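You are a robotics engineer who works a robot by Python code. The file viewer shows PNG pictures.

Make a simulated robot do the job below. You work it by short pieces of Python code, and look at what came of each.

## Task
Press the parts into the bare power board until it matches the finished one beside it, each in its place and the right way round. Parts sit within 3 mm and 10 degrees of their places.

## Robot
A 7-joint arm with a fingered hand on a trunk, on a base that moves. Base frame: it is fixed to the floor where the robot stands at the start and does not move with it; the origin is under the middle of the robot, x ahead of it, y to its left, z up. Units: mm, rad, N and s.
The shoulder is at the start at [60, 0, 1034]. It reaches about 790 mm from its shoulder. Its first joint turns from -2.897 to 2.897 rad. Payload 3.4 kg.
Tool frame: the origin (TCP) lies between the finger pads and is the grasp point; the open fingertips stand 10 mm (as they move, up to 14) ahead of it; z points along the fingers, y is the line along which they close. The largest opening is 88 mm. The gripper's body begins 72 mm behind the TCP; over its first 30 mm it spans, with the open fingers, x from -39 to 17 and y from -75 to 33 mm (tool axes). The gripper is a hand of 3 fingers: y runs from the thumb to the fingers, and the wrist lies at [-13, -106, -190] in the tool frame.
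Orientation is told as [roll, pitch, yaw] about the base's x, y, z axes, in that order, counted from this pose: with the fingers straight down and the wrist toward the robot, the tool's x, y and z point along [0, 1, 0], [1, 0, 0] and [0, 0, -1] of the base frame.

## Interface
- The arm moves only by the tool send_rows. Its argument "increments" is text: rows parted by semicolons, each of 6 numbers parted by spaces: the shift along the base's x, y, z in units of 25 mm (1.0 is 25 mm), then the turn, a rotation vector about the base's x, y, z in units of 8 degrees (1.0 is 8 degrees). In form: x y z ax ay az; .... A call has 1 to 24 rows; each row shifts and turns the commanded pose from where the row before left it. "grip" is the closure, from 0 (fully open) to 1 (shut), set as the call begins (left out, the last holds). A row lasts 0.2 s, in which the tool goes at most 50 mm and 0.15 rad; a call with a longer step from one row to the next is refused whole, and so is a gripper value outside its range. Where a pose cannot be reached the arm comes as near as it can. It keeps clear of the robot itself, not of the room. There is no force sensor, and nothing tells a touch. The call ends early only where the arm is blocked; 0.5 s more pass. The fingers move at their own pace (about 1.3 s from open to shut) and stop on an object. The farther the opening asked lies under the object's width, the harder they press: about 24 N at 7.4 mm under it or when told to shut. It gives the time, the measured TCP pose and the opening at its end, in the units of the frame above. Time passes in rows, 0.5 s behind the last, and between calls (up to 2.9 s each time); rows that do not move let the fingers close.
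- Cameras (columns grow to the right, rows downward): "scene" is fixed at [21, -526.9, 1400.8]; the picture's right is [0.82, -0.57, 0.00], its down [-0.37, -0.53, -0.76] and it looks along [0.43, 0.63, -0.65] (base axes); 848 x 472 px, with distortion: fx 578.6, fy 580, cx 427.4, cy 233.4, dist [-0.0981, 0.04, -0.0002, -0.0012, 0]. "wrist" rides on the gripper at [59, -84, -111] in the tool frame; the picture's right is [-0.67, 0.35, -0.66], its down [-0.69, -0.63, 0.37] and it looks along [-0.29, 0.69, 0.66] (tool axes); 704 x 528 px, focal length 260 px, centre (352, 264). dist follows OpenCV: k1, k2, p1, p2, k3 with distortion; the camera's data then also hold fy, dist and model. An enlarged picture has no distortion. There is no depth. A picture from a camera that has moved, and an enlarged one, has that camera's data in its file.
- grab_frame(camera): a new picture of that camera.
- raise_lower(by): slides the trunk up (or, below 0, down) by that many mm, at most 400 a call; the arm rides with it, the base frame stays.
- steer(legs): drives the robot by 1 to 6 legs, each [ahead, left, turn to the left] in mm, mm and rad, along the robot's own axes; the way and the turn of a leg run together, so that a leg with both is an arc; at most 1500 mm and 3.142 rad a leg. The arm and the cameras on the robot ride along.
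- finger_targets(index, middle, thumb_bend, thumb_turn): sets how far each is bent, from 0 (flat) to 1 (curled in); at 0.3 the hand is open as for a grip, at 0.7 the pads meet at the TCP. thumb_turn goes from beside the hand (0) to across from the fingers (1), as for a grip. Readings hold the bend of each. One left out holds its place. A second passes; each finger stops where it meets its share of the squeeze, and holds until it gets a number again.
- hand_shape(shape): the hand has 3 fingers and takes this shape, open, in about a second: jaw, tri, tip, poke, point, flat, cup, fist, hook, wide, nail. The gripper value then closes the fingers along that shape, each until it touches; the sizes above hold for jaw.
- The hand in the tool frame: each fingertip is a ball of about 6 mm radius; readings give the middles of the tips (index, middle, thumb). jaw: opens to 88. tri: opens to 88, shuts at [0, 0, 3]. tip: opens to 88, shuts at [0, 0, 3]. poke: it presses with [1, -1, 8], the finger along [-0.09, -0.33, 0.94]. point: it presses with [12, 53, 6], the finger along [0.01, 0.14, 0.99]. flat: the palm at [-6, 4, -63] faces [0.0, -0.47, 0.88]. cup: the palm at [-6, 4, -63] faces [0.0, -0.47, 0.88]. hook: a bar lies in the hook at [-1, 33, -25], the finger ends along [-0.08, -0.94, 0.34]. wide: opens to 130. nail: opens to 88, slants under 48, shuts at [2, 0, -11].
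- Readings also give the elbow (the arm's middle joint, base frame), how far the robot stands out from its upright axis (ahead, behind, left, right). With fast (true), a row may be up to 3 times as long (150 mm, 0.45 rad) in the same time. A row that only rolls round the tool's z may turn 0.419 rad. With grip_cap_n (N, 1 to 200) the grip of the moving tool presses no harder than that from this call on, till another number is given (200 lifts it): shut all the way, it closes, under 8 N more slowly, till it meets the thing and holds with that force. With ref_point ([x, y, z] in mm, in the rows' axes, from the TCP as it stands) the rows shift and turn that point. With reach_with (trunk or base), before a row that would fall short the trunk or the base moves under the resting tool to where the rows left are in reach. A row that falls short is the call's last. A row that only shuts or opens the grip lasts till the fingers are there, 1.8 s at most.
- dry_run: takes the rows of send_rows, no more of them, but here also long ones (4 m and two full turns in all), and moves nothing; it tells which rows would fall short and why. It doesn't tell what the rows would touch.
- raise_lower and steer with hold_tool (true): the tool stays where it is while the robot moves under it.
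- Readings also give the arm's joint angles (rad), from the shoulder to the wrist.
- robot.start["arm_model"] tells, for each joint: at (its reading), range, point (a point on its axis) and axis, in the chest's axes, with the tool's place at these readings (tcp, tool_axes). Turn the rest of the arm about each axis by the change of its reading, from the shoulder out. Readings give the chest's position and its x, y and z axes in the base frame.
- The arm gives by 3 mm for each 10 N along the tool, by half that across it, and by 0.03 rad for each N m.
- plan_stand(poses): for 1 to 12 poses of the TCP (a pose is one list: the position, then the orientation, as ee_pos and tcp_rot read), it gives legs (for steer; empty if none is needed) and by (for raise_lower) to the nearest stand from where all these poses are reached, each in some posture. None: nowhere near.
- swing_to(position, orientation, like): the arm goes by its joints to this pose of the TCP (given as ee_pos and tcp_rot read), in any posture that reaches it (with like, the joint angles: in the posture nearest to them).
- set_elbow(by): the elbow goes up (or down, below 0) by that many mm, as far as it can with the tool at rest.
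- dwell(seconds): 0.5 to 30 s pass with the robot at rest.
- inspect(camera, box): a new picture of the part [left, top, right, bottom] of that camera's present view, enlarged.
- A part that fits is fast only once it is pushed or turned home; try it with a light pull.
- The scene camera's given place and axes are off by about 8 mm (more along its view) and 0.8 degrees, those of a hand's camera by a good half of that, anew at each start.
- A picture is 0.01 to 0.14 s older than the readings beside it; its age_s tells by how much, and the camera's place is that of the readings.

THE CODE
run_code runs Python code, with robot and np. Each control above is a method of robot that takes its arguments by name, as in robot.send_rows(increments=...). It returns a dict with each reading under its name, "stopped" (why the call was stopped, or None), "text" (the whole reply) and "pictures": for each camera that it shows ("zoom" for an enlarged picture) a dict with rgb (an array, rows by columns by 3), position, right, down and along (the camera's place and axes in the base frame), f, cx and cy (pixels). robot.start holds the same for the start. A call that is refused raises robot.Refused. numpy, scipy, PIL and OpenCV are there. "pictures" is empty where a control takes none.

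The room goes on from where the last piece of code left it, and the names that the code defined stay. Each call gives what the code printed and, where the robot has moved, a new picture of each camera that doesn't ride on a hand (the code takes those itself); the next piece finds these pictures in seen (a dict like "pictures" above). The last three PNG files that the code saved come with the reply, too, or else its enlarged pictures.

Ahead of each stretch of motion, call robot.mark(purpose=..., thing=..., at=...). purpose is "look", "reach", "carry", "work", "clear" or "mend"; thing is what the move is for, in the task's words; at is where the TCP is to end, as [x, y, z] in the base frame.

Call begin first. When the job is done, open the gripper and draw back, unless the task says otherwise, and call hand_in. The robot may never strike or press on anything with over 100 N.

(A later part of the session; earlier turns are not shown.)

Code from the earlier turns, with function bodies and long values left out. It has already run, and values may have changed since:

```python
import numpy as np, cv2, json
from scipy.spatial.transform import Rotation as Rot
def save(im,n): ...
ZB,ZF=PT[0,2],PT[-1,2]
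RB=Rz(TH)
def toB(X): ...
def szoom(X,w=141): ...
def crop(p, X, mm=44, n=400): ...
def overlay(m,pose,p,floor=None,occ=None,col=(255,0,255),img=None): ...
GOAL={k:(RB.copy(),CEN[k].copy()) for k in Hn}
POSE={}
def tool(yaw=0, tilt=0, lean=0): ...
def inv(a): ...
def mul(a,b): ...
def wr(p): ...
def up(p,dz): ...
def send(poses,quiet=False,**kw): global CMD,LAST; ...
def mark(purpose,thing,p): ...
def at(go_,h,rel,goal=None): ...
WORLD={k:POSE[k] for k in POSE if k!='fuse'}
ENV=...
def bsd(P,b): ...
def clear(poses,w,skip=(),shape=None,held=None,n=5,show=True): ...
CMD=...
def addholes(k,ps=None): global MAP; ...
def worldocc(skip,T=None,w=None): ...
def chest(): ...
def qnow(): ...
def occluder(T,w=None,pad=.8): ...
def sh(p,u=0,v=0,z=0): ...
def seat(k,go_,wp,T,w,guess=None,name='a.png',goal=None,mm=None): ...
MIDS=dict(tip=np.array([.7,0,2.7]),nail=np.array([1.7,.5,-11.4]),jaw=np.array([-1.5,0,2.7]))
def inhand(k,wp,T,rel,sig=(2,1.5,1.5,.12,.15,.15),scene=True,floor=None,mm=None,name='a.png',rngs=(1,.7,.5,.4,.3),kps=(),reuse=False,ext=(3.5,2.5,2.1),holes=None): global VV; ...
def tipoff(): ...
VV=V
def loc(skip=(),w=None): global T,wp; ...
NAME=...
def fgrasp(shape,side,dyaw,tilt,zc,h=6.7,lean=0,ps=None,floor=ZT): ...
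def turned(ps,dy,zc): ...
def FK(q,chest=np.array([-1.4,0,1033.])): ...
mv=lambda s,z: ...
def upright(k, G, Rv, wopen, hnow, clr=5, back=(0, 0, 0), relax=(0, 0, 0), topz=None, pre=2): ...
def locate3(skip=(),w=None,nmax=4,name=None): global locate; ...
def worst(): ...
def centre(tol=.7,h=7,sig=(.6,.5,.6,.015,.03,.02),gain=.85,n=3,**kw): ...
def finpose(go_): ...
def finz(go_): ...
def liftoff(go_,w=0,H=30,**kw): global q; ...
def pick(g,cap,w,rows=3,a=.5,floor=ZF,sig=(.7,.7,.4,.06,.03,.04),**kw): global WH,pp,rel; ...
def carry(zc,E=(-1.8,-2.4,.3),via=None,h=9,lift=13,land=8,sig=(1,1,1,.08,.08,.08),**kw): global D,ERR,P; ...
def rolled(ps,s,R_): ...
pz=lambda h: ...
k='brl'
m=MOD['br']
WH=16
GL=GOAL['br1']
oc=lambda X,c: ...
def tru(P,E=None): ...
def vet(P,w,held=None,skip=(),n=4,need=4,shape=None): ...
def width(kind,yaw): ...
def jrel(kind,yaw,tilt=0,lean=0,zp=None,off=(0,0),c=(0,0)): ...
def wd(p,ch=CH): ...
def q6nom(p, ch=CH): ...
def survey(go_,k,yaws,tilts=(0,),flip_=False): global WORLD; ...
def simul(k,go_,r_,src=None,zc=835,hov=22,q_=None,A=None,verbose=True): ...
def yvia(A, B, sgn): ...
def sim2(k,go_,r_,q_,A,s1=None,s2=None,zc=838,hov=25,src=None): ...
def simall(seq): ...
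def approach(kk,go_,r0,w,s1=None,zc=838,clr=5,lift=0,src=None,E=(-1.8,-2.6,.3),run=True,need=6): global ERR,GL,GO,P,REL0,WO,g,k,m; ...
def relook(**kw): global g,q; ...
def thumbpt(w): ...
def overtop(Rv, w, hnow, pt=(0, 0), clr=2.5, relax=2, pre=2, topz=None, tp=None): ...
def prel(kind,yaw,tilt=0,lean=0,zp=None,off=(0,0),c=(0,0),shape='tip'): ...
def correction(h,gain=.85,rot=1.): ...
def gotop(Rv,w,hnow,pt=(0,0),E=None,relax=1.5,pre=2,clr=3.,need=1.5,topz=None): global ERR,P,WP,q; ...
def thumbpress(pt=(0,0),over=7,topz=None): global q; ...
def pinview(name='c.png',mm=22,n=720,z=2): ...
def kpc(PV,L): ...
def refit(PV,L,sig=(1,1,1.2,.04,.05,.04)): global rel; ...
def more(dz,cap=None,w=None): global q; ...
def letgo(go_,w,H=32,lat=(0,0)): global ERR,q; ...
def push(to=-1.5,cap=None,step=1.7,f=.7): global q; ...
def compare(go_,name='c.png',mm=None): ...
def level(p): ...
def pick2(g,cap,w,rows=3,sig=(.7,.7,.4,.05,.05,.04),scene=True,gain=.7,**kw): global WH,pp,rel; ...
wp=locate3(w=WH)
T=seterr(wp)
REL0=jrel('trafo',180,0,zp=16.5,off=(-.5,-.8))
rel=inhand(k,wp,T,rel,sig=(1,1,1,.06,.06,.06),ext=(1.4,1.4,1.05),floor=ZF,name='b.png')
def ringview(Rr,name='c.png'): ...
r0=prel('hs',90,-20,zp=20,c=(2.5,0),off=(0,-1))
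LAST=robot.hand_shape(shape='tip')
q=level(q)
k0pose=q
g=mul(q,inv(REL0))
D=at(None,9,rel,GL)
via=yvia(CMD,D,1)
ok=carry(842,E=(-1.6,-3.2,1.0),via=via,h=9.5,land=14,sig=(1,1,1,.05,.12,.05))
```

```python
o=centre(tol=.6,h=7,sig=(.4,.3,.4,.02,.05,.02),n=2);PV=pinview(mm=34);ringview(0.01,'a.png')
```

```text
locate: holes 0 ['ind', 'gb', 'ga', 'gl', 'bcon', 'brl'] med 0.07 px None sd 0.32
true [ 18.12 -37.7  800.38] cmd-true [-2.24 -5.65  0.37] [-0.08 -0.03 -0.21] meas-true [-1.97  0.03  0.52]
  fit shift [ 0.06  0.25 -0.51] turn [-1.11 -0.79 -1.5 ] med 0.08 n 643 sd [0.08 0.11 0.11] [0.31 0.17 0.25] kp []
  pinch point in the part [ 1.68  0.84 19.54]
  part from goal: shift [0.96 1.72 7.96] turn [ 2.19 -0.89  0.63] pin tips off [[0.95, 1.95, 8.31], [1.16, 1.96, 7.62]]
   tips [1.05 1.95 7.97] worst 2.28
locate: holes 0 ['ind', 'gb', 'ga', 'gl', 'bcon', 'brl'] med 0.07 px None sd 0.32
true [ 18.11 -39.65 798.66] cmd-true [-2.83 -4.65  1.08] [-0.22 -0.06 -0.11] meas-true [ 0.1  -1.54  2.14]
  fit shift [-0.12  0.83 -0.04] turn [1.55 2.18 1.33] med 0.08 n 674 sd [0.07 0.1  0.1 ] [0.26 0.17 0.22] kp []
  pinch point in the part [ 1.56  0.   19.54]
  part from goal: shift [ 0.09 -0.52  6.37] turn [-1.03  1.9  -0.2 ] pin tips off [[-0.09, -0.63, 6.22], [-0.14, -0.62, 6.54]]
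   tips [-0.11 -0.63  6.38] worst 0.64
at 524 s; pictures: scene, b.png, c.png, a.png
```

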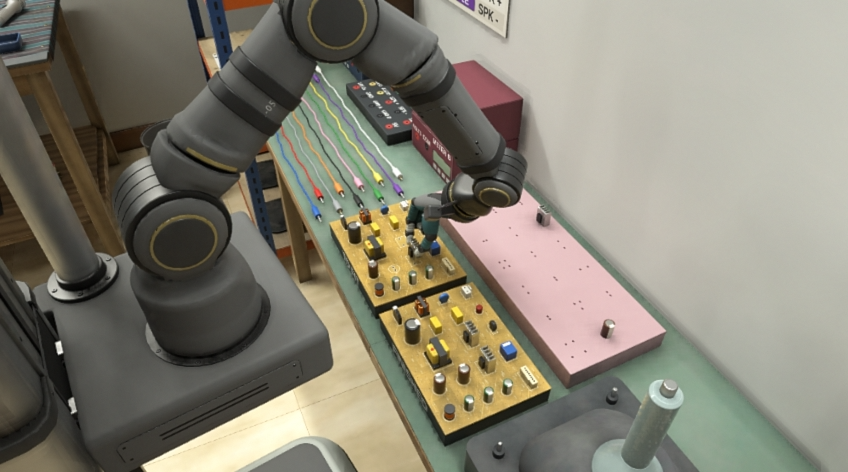

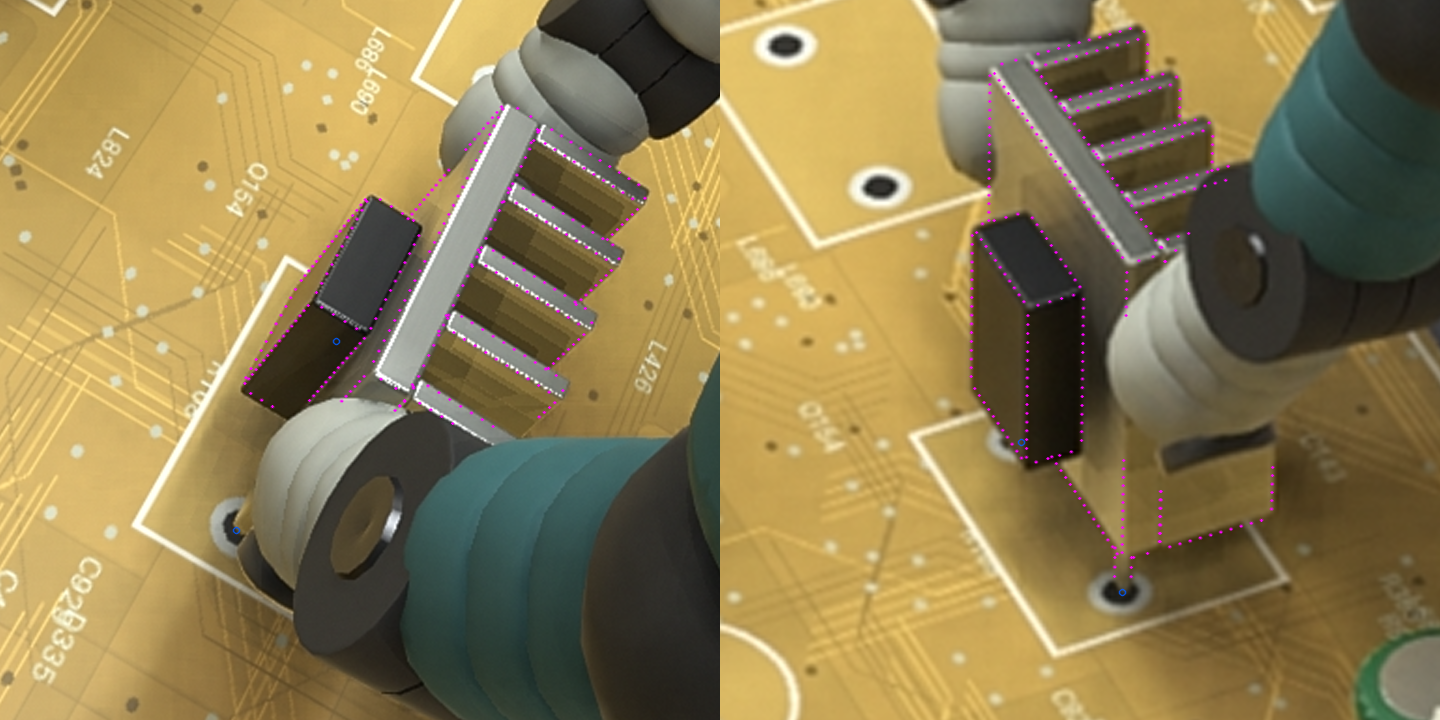

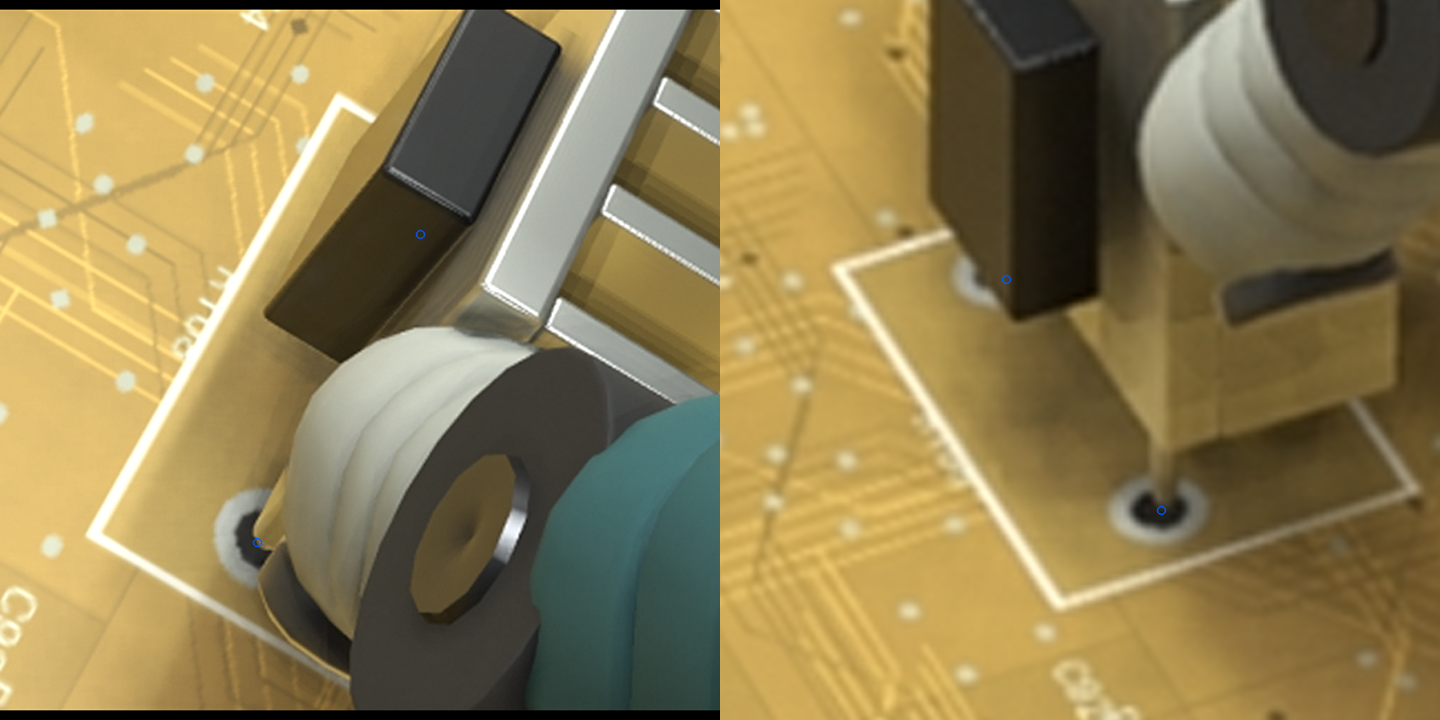

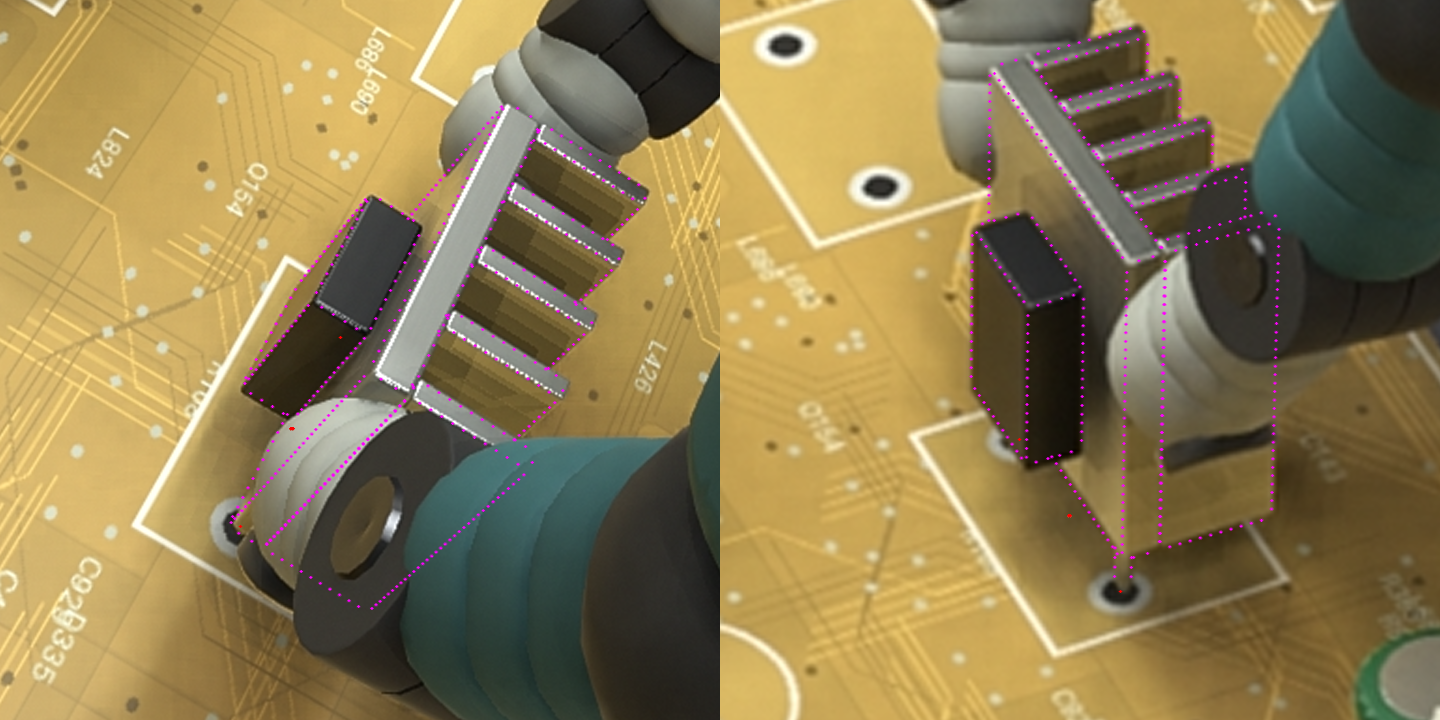

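```python
print(finz('hs2'))
o=tipoff();mark('work',NAME[k],at(None,0,rel,GL));A=sh(CMD,0,.7,0)
send([up(A,-z) for z in(0,1.3,3,4.7,6.4,8,9.6)],grip_cap_n=8)
loc([k]);pp=mul(T,rel);print('by the hand',(pp[1]-GL[1])@RB);q=seat(k,None,wp,T,WH,goal=GL,guess=up(GL,1),name='a.png')
```

```text
-0.43
t 525.5 stop None at [ 17.57 -39.67 792.6 ] off [2.3  3.93 2.46] [0.03 0.08 0.07] w 21.7 
  tips [[0.4, 14.5, 3.1], [-6.4, -2.5, -49.7], [0.3, -17.2, 1.8]] q [0.035, 0.721, -0.176, 1.855, -2.304, -1.143, 1.065] chest [-1.0, 0.7, 1033.0]
locate: holes 0 ['ind', 'gb', 'ga', 'gl', 'bcon', 'brl'] med 0.07 px None sd 0.3
true [ 18.08 -38.7  791.76] cmd-true [-2.8  -4.9  -1.62]
by the hand [ 0.04  0.42 -0.52]
  coarse [ 0.34 -0.01 -0.35] score 0.73
  SEAT hsb shift [-0.02 -0.19  0.73] turn [-0.74  1.24 -0.28]
at 526 s; pictures: scene, a.png
```

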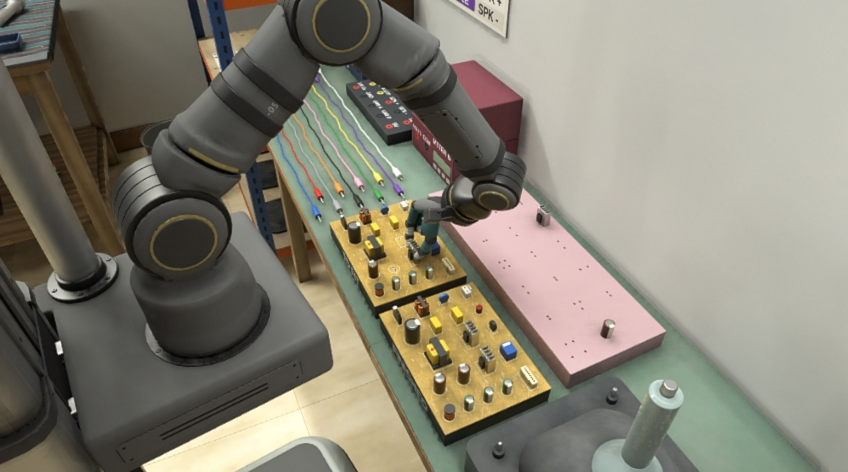

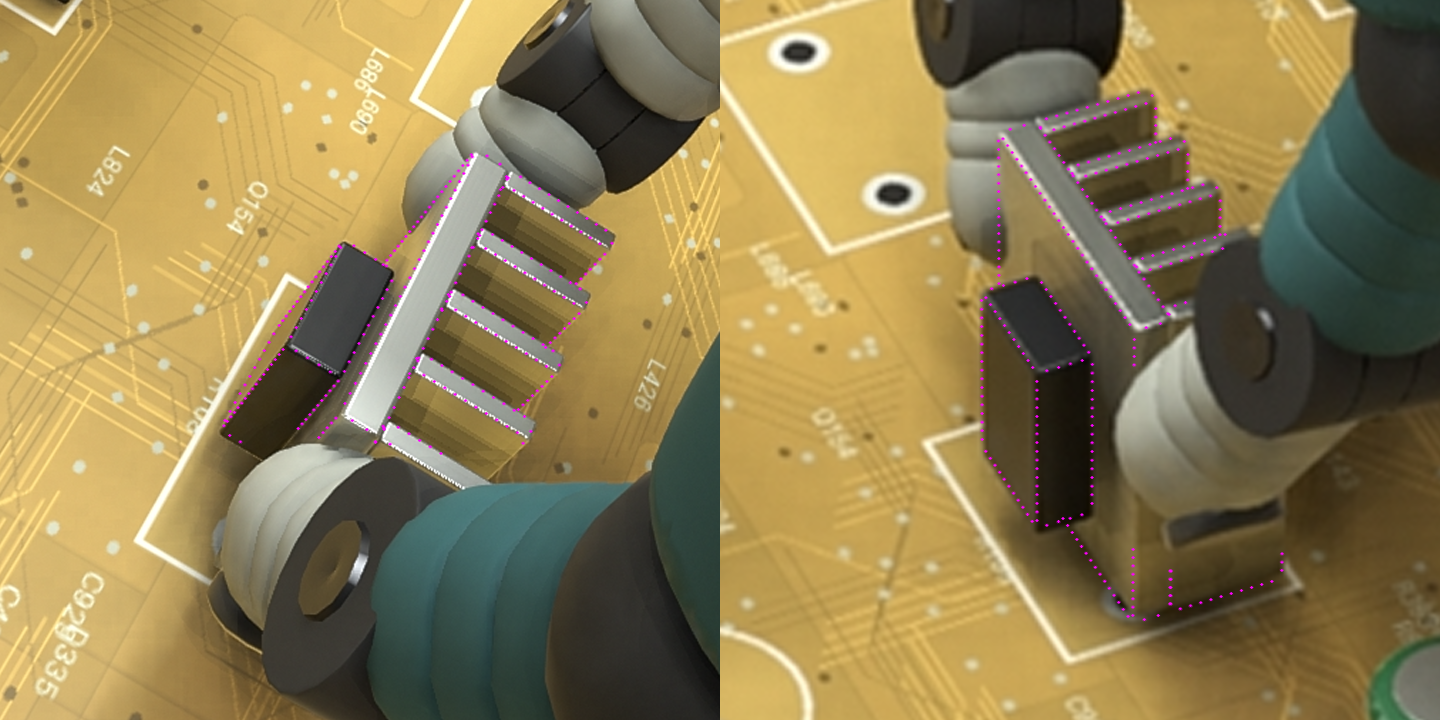

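```python
Rv=tool(90,-10);gotop(Rv,34,1.0,pt=(1.0,0),E=(-2.2,-4.8,.8))
```

```text
clear [('hsb', (2.6, 'f', 7)), ('gl', (9.1, 'f', 0)), ('board', (10.7, 'f', 0)), ('ga', (19.6, 'f', 0))]
   end [-0.15  0.56 -0.32  2.04 -2.14 -1.04  0.9 ] margins [2.71 1.34 2.24 0.52 0.58 0.85 1.96] err 0.0 maxstep 0.04
  rows 10 max step 8.4 0.035 ok
t 528.7 stop None at [ 16.98 -19.52 811.1 ] off [ 3.3   1.77 -1.05] [-0.11  0.26  0.1 ] w 32.8 
  tips [[-0.1, 22.9, 3.4], [-7.7, -2.8, -39.7], [0.5, -23.1, 2.9]] q [0.002, 0.548, -0.147, 2.028, -2.224, -0.984, 0.958] chest [-0.9, 0.7, 1033.0]
locate: holes 7 ['ind', 'gb', 'ga', 'gl'] med 0.08 px 0.05 sd 0.2
true [ 16.9  -18.46 810.89] cmd-true [-3.21 -2.83  1.25]
  coarse [-0.01 -0.01 -1.05] score 0.57
  SEAT hsb shift [-0.31 -0.76  0.18] turn [-1.25  0.59 -0.79]
  thumb over goal [ 2.02 -1.97 37.85] top [ 0.99 -0.17 28.16]
at 529 s; pictures: scene, b.png
```

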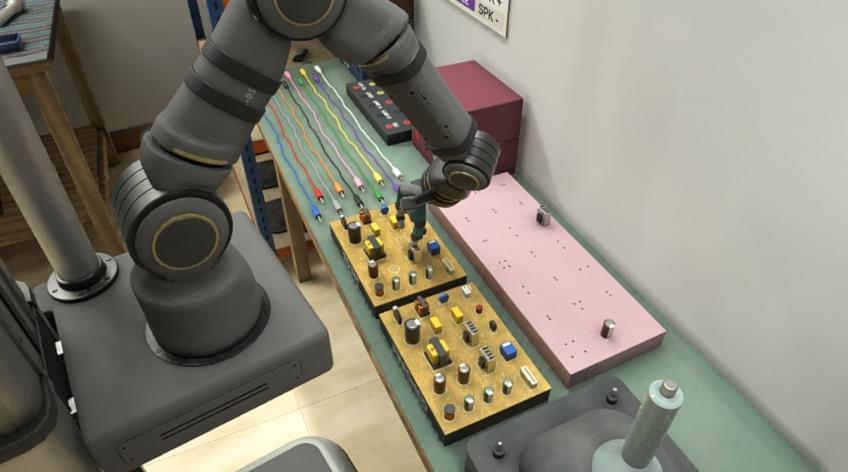

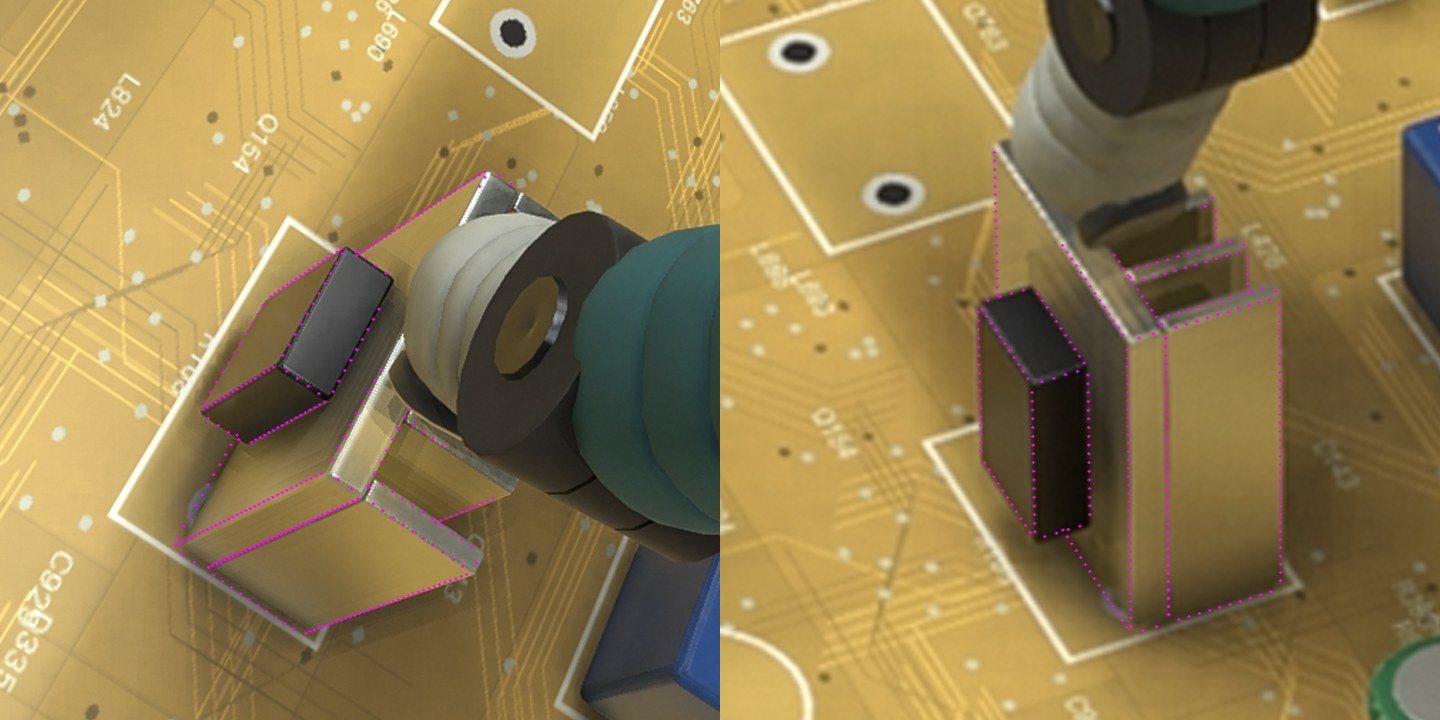

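```python
thumbpress(pt=(1.2,0),over=7)
liftoff('hs2',34,H=27);compare('hs2')
```

```text
t 530.2 stop None at [ 14.63 -15.44 807.2 ] off [1.77 3.89 5.61] [-0.8  -0.09  0.04] w 35.2 
  tips [[-0.1, 22.9, 3.4], [-7.7, -2.8, -39.7], [0.4, -24.1, 2.1]] q [-0.01, 0.557, -0.143, 2.03, -2.217, -0.962, 0.96] chest [-1.8, -0.6, 1032.6]
locate: holes 6 ['ind', 'gb', 'ga', 'gl'] med 0.08 px 0.05 sd 0.18
true [ 15.97 -14.39 806.89] cmd-true [-3.11 -4.93 -5.3 ]
  thumb over goal [ 1.1   2.07 34.1 ]
  coarse [-0.01 -0.01 -0.35] score 0.55
  SEAT hsb shift [-0.27 -0.64 -0.04] turn [-0.88  0.52 -0.78]
locate: holes 6 ['ind', 'gb', 'ga', 'gl'] med 0.09 px 0.05 sd 0.26
true [ 15.34 -14.39 827.8 ] cmd-true [-2.48 -4.94  0.8 ]
  coarse [-0.01 -0.01 -0.35] score 0.61
  SEAT hsb shift [-0.21 -0.62 -0.1 ] turn [-0.69  0.23 -0.72]
  finished board reads -0.43 seated
at 532 s; pictures: scene, b.png, c.png
```

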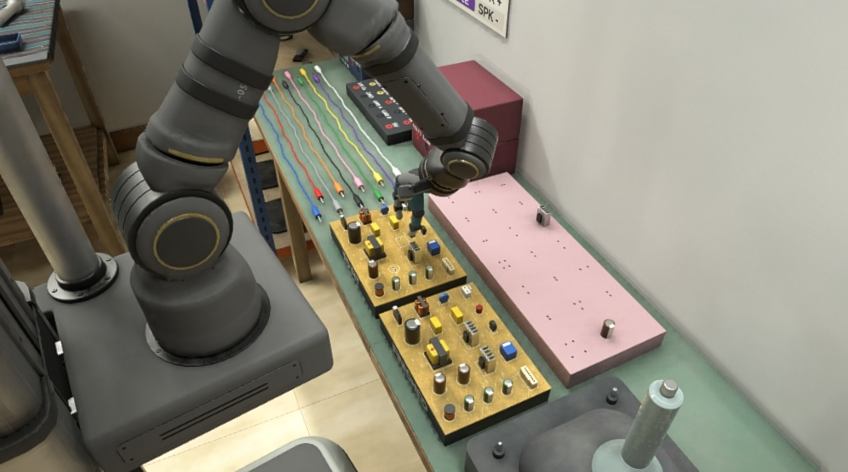

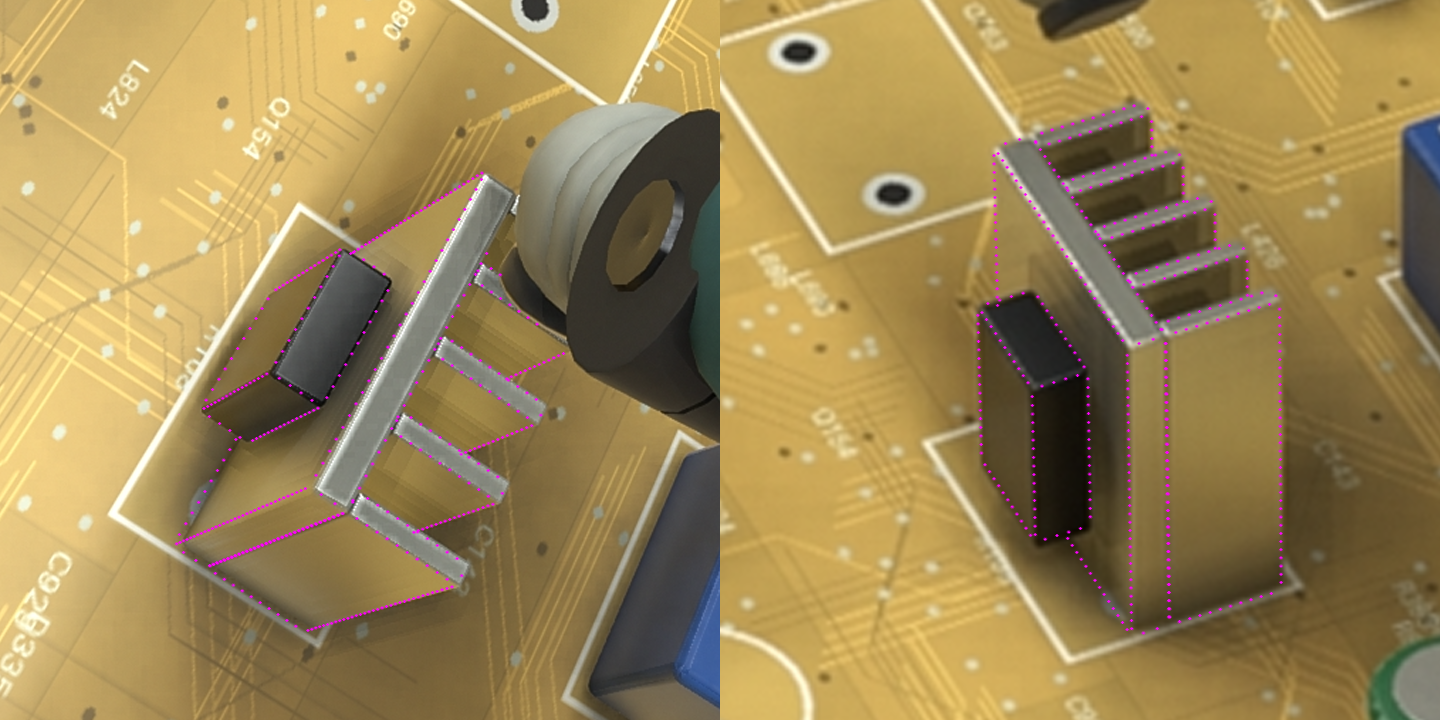

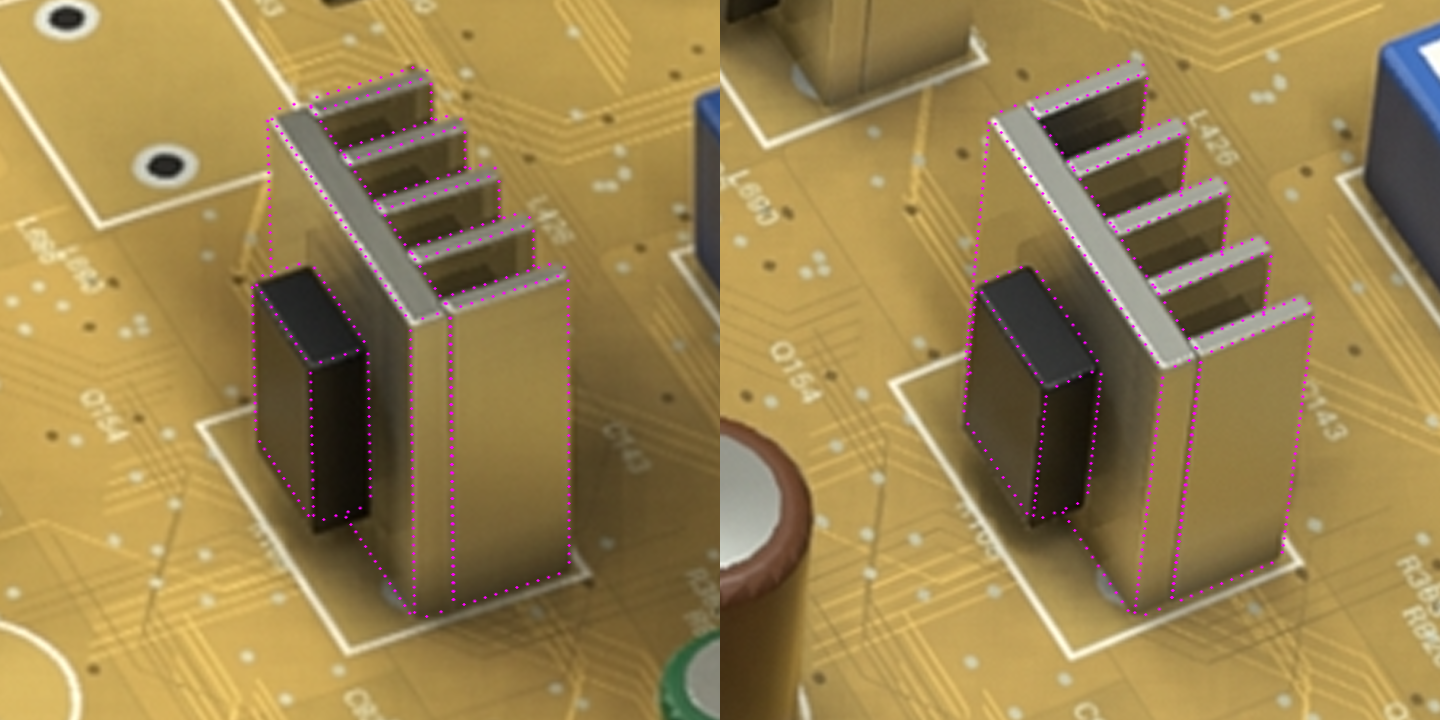

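```python
for y_ in(-105,-115,-125,-135,-145):
    r0=prel('br',y_,0,zp=17.5,off=(-.2,-1));print(y_,round(wd(mul(POSE['bra'],inv(r0)))));clear(mul(GOAL['br2'],inv(r0)),26,n=4);clear(mul(POSE['bra'],inv(r0)),29,n=4)
sim2('bra','br2',prel('br',-125,0,zp=17.5),qnow(),CMD,s2=-1);
```

```text
-105 554
  clear [('gb', (7.1, 'f', 0)), ('trafo', (8.9, 'f', 0)), ('board', (10.9, 'f', 0)), ('ga', (14.1, 'f', 0))]
  clear [('bra', (4.1, 'f', 0)), ('foam', (10.9, 'f', 0)), ('press', (40.8, 'f', 0)), ('bench', (45.8, 'f', 0))]
-115 537
  clear [('gb', (7.1, 'f', 0)), ('board', (10.9, 'f', 0)), ('trafo', (12.4, 'f', 0)), ('hsb', (14.4, 'f', 0))]
  clear [('bra', (4.1, 'f', 0)), ('foam', (10.9, 'f', 0)), ('press', (38.3, 'f', 0)), ('bench', (45.8, 'f', 0))]
-125 519
  clear [('gb', (8.5, 'f', 0)), ('board', (10.9, 'f', 0)), ('hsb', (11.1, 'f', 0)), ('brl', (14.7, 'f', 0))]
  clear [('bra', (4.1, 'f', 0)), ('foam', (10.9, 'f', 0)), ('press', (37.3, 'f', 0)), ('bench', (45.8, 'f', 0))]
-135 500
  clear [('hsb', (8.0, 'f', 0)), ('brl', (10.6, 'f', 0)), ('board', (10.9, 'f', 0)), ('gb', (11.1, 'f', 0))]
  clear [('bra', (4.1, 'f', 0)), ('foam', (10.9, 'f', 0)), ('press', (37.9, 'f', 0)), ('bench', (45.8, 'f', 0))]
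-145 482
  clear [('hsb', (5.3, 'f', 0)), ('brl', (6.4, 'f', 0)), ('board', (10.9, 'f', 0)), ('gb', (14.6, 'f', 0))]
  clear [('bra', (4.1, 'f', 0)), ('foam', (10.9, 'f', 0)), ('press', (40.0, 'f', 0)), ('bench', (45.8, 'f', 0))]
br2
    rows 15 end [ 0.42  1.1  -0.49  1.14 -1.95 -1.23  1.09] travel 3.3 maxstep 0.13 min|q6| 1.04 margin 0.52
    rows 31 end [-1.23  0.98 -1.05  1.97  0.47  1.25  2.23] travel 11.9 maxstep 0.30 min|q6| 0.00 margin 0.23
at 532 s; pictures: none, as the robot has not moved
```

```python
r0=prel('br',-127,0,zp=17.5,off=(-.2,-1));gp=mul(POSE['bra'],inv(r0));print(ENV['column'],toB(wr(gp)),bsd(toB(wr(gp)),ENV['column']))
if bsd(toB(wr(gp)),ENV['column'])>70:
    approach('bra','br2',r0,29,zc=838,E=(-1.8,-3.6,.8))
    Xf=finpose('br2')[1]+[0,0,12];c2=crop(szoom(Xf),Xf,50,720);save(overlay(m,finpose('br2'),c2,ZB,None),'c.png')
```

```text
(10, 70, -532, -472, np.float64(740.5201536533435), 1015) [ 142.6  -393.11  985.41] 107.2123530690531
  clear [('bra', (10.6, 'f', 13)), ('hsb', (29.6, 'f', 0)), ('foam', (31.4, 'f', 13)), ('gl', (40.0, 'f', 2))]
   end [ 0.41  1.04 -0.49  1.18 -1.96 -1.23  1.13] margins [2.45 1.02 2.07 0.52 0.61 0.76 1.86] err 0.0 maxstep 0.13
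  rows 14 max step 37.6 0.074 ok
t 535.8 stop None at [ 194.44 -301.09  816.3 ] off [-0.01  3.32 -0.61] [0.02 0.13 0.32] w 28.1 
  tips [[-0.3, 19.9, 3.3], [-7.7, -2.8, -39.7], [-0.2, -21.2, 3.0]] q [0.476, 1.012, -0.358, 1.182, -2.077, -1.171, 1.157] chest [0.9, -0.4, 1034.8]
locate: holes 40 ['hsa'] med 0.08 px 0.14 sd 0.06
true [ 195.66 -299.99  815.9 ] cmd-true [-1.21 -4.42  1.01]
  fit shift [-0.07 -0.11  0.11] turn [ 0.65 -1.   -1.07] med 0.06 n 208 sd [0.12 0.06 0.18] [0.29 0.49 0.57] kp []
  moved [-0.07  0.01  0.12] [-0.79  0.89 -1.07] at [ 195.32 -301.32  775.53]
  clear [('bra', (4.4, 'f', 1)), ('foam', (10.6, 'f', 1)), ('press', (36.0, 'f', 1)), ('bench', (45.5, 'f', 1))]
at 536 s; pictures: scene, a.png, c.png
```

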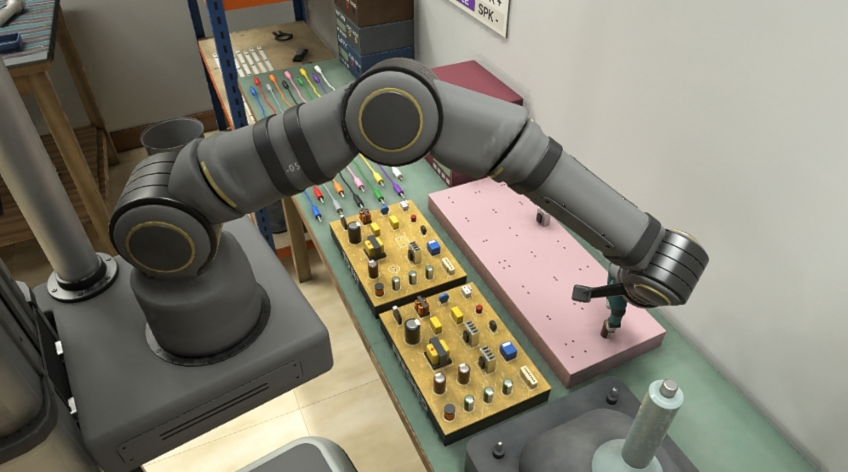

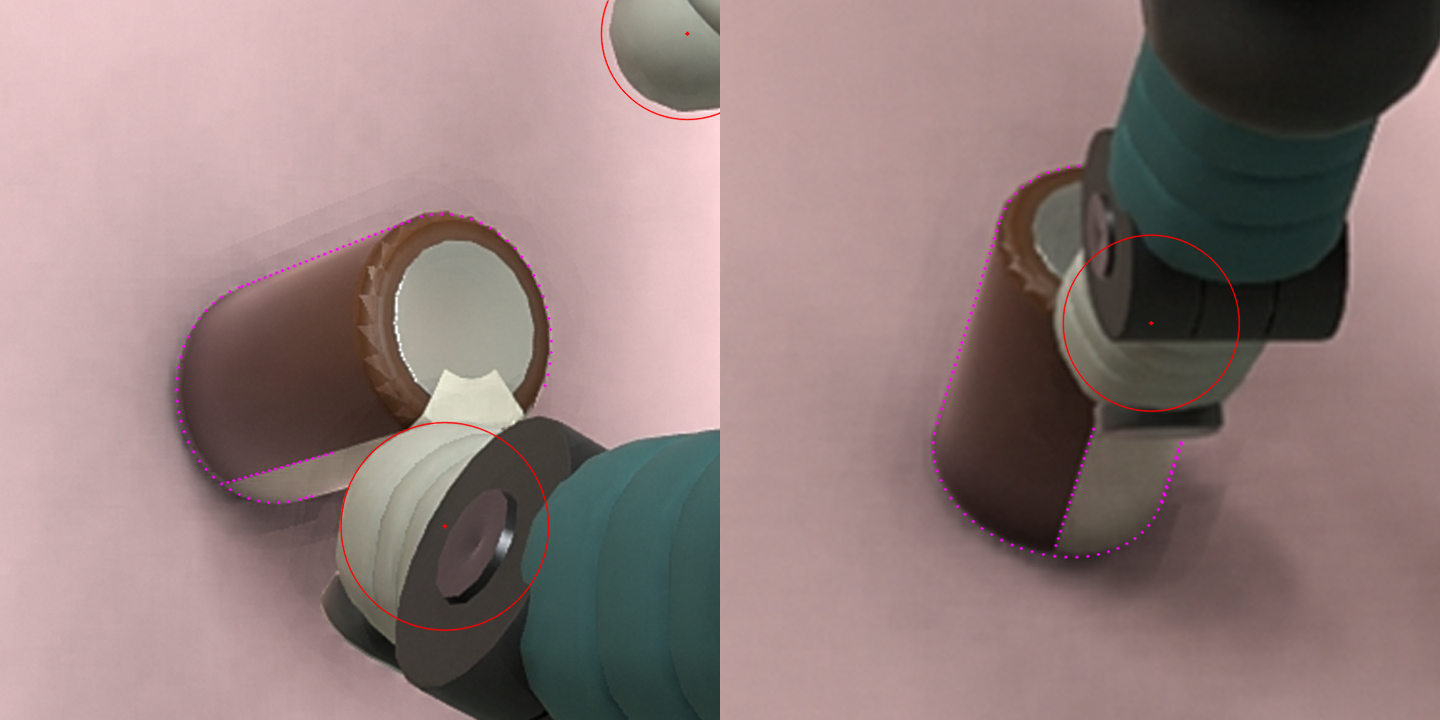

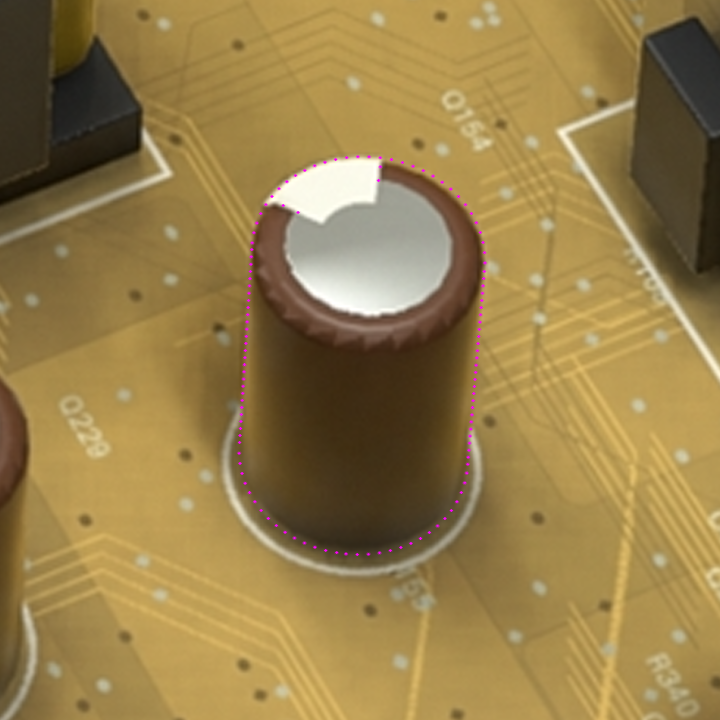

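```python
q=level(q);POSE[k]=q;WORLD[k]=q;k0pose=q;g=mul(q,inv(REL0))
ok=pick2(g,6.5,16,sig=(.7,.7,.4,.05,.05,.05));print(ok)
```

```text
locate: holes 46 ['hsa'] med 0.08 px 0.14 sd 0.05
true [ 196.94 -299.2   797.36] cmd-true [-1.78 -4.82  0.53]
  off before [0.73 1.75 1.63]
t 537.9 stop None at [ 196.82 -301.43  798.5 ] off [2.18 3.81 2.  ] [-0.12  0.27  0.3 ] w 9.8 
  tips [[-0.3, 13.9, 3.9], [-7.7, -2.8, -39.7], [0.5, -11.4, 3.0]] q [0.483, 1.054, -0.351, 1.171, -2.054, -1.14, 1.147] chest [0.9, -0.4, 1034.8]
locate: holes 51 ['hsa'] med 0.08 px 0.14 sd 0.05
true [ 196.84 -301.56  797.12] cmd-true [-2.2  -3.69 -0.62]
  off [-0.87 -0.08 -1.39]
  coarse [-0.35  1.05  0.  ] score 0.59
  fit shift [-0.17  1.16 -0.15] turn [ 2.23  0.3  -0.13] med 0.08 n 143 sd [0.11 0.24 0.25] [0.83 0.47 1.84] kp []
  pinch point in the part [-0.25  0.5  18.7 ]
   [ 195.51 -301.14  775.73] [ 1.6  -1.58  0.13]
  tips in part [[-9.4, -10.0, 18.0], [-4.2, 8.9, 61.0], [6.4, 9.7, 18.0]]
True
at 538 s; pictures: scene, b.png
```

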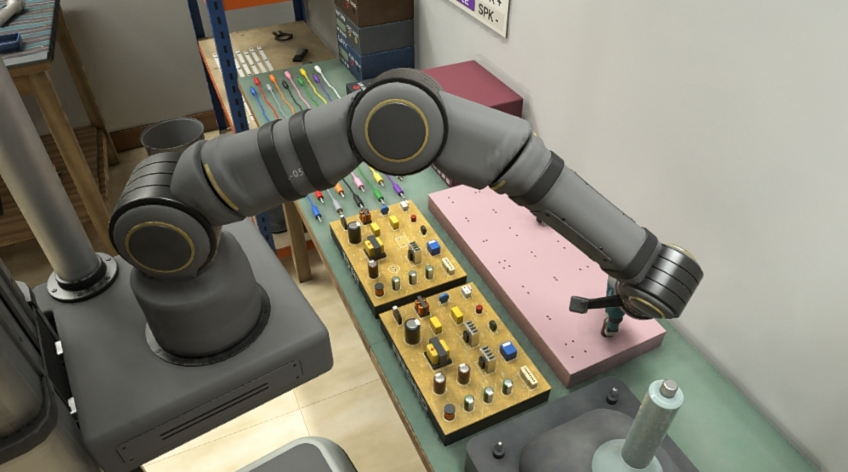

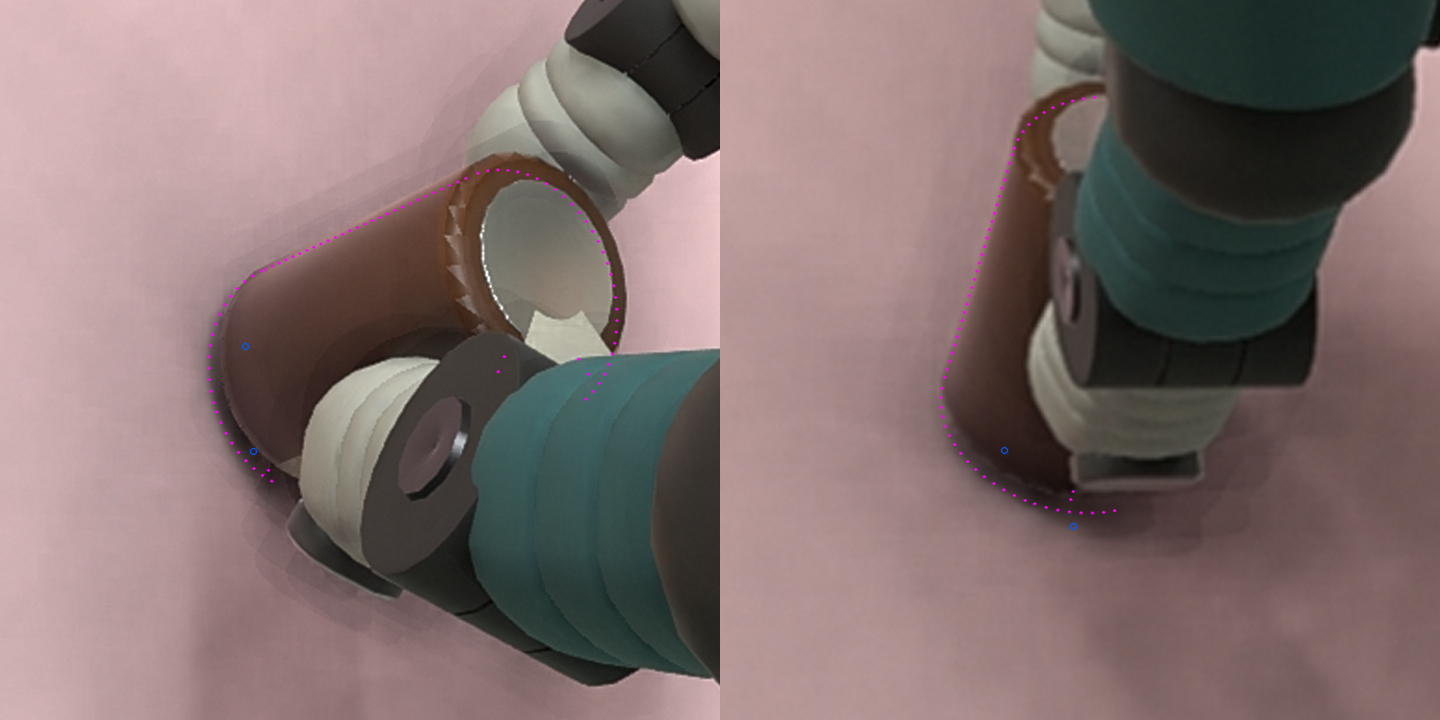

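```python
ps=mul(T,rel);oc=lambda X,c:occluder(T)(X,c)|worldocc([k])(X,c)
save(np.hstack([overlay(m,ps,c,ZF,oc) for c in VV]),'a.png')
save(np.hstack([c['rgb'] for c in VV]),'b.png')
```

```text
at 538 s; pictures: a.png, b.png
```

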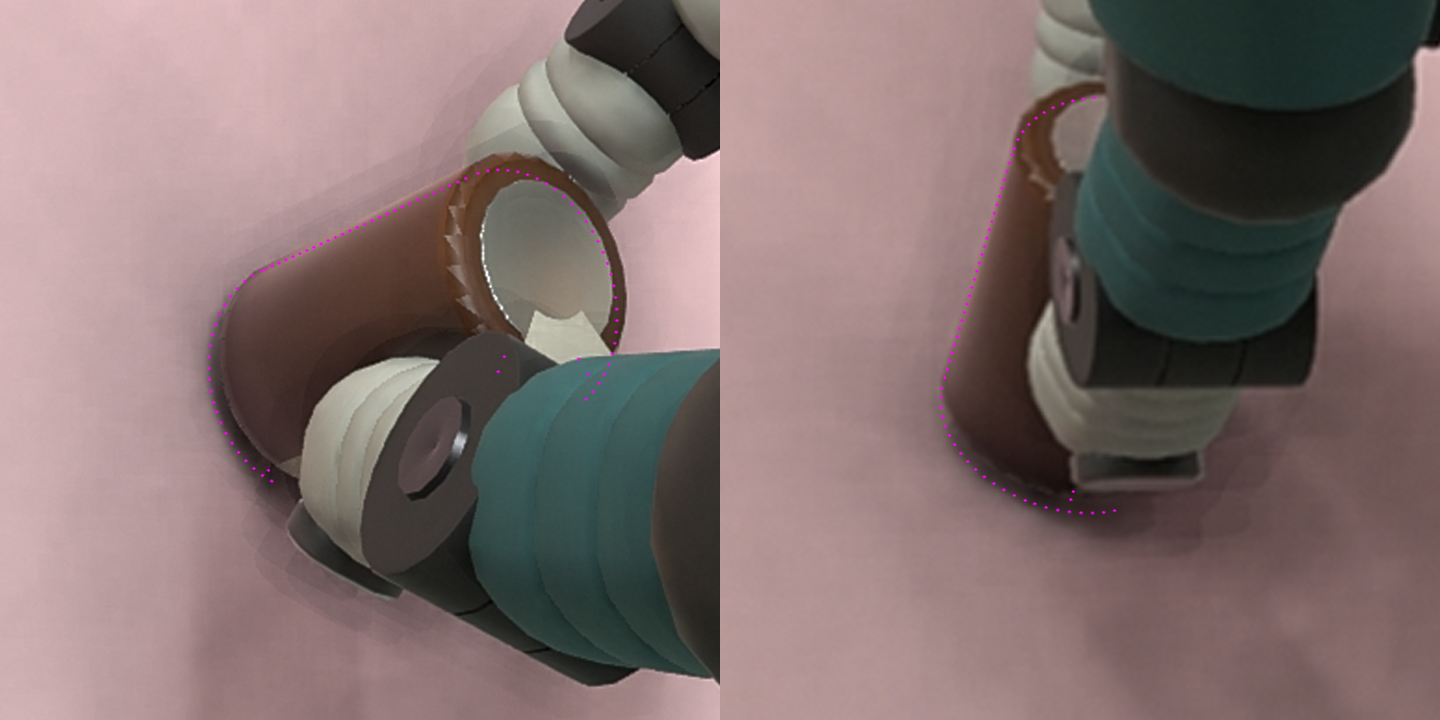

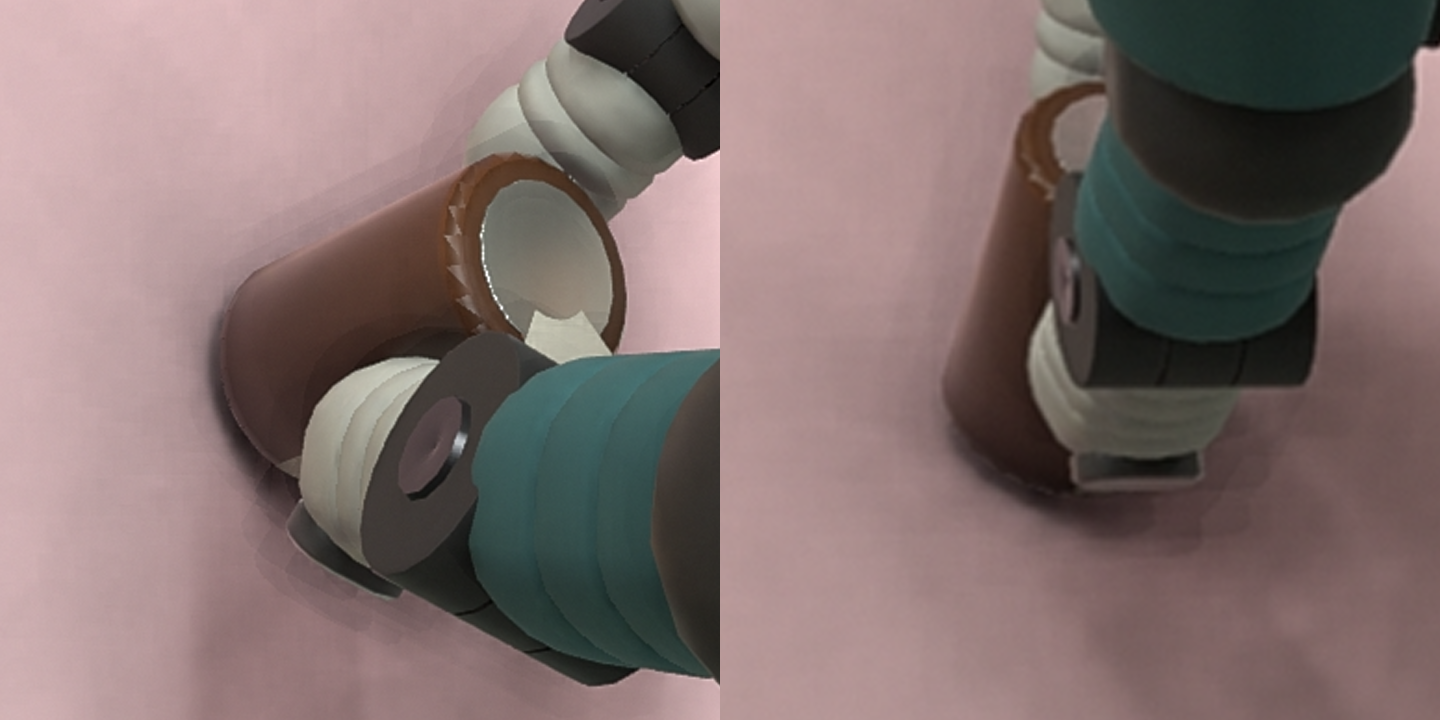

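```python
relb=rel
rel=inhand(k,wp,T,rel,sig=(1.5,1.5,1.5,.12,.12,.03),floor=ZF,name='b.png',reuse=True,kps=[(0,(0,0,25.1),548,262)])
pp=mul(T,rel);print(toB(pp[1]),np.degrees(Rot.from_matrix(POSE[k][0].T@pp[0]).as_rotvec()))
print('  tips in part',((np.array(LAST['fingertips'])-rel[1])@rel[0]).round(1).tolist())
```

```text
fit shift [-0.55  2.22  0.45] turn [ 3.68  0.51 -0.32] med 0.08 n 139 sd [0.11 0.24 0.28] [0.63 0.4  1.59] kp [-0.01  0.09]
[ 196.45 -300.57  775.34] [ 4.24 -4.19  0.45]
  tips in part [[-7.7, -8.5, 19.1], [-0.4, 12.3, 60.9], [8.2, 11.1, 17.5]]
at 538 s; pictures: b.png
```

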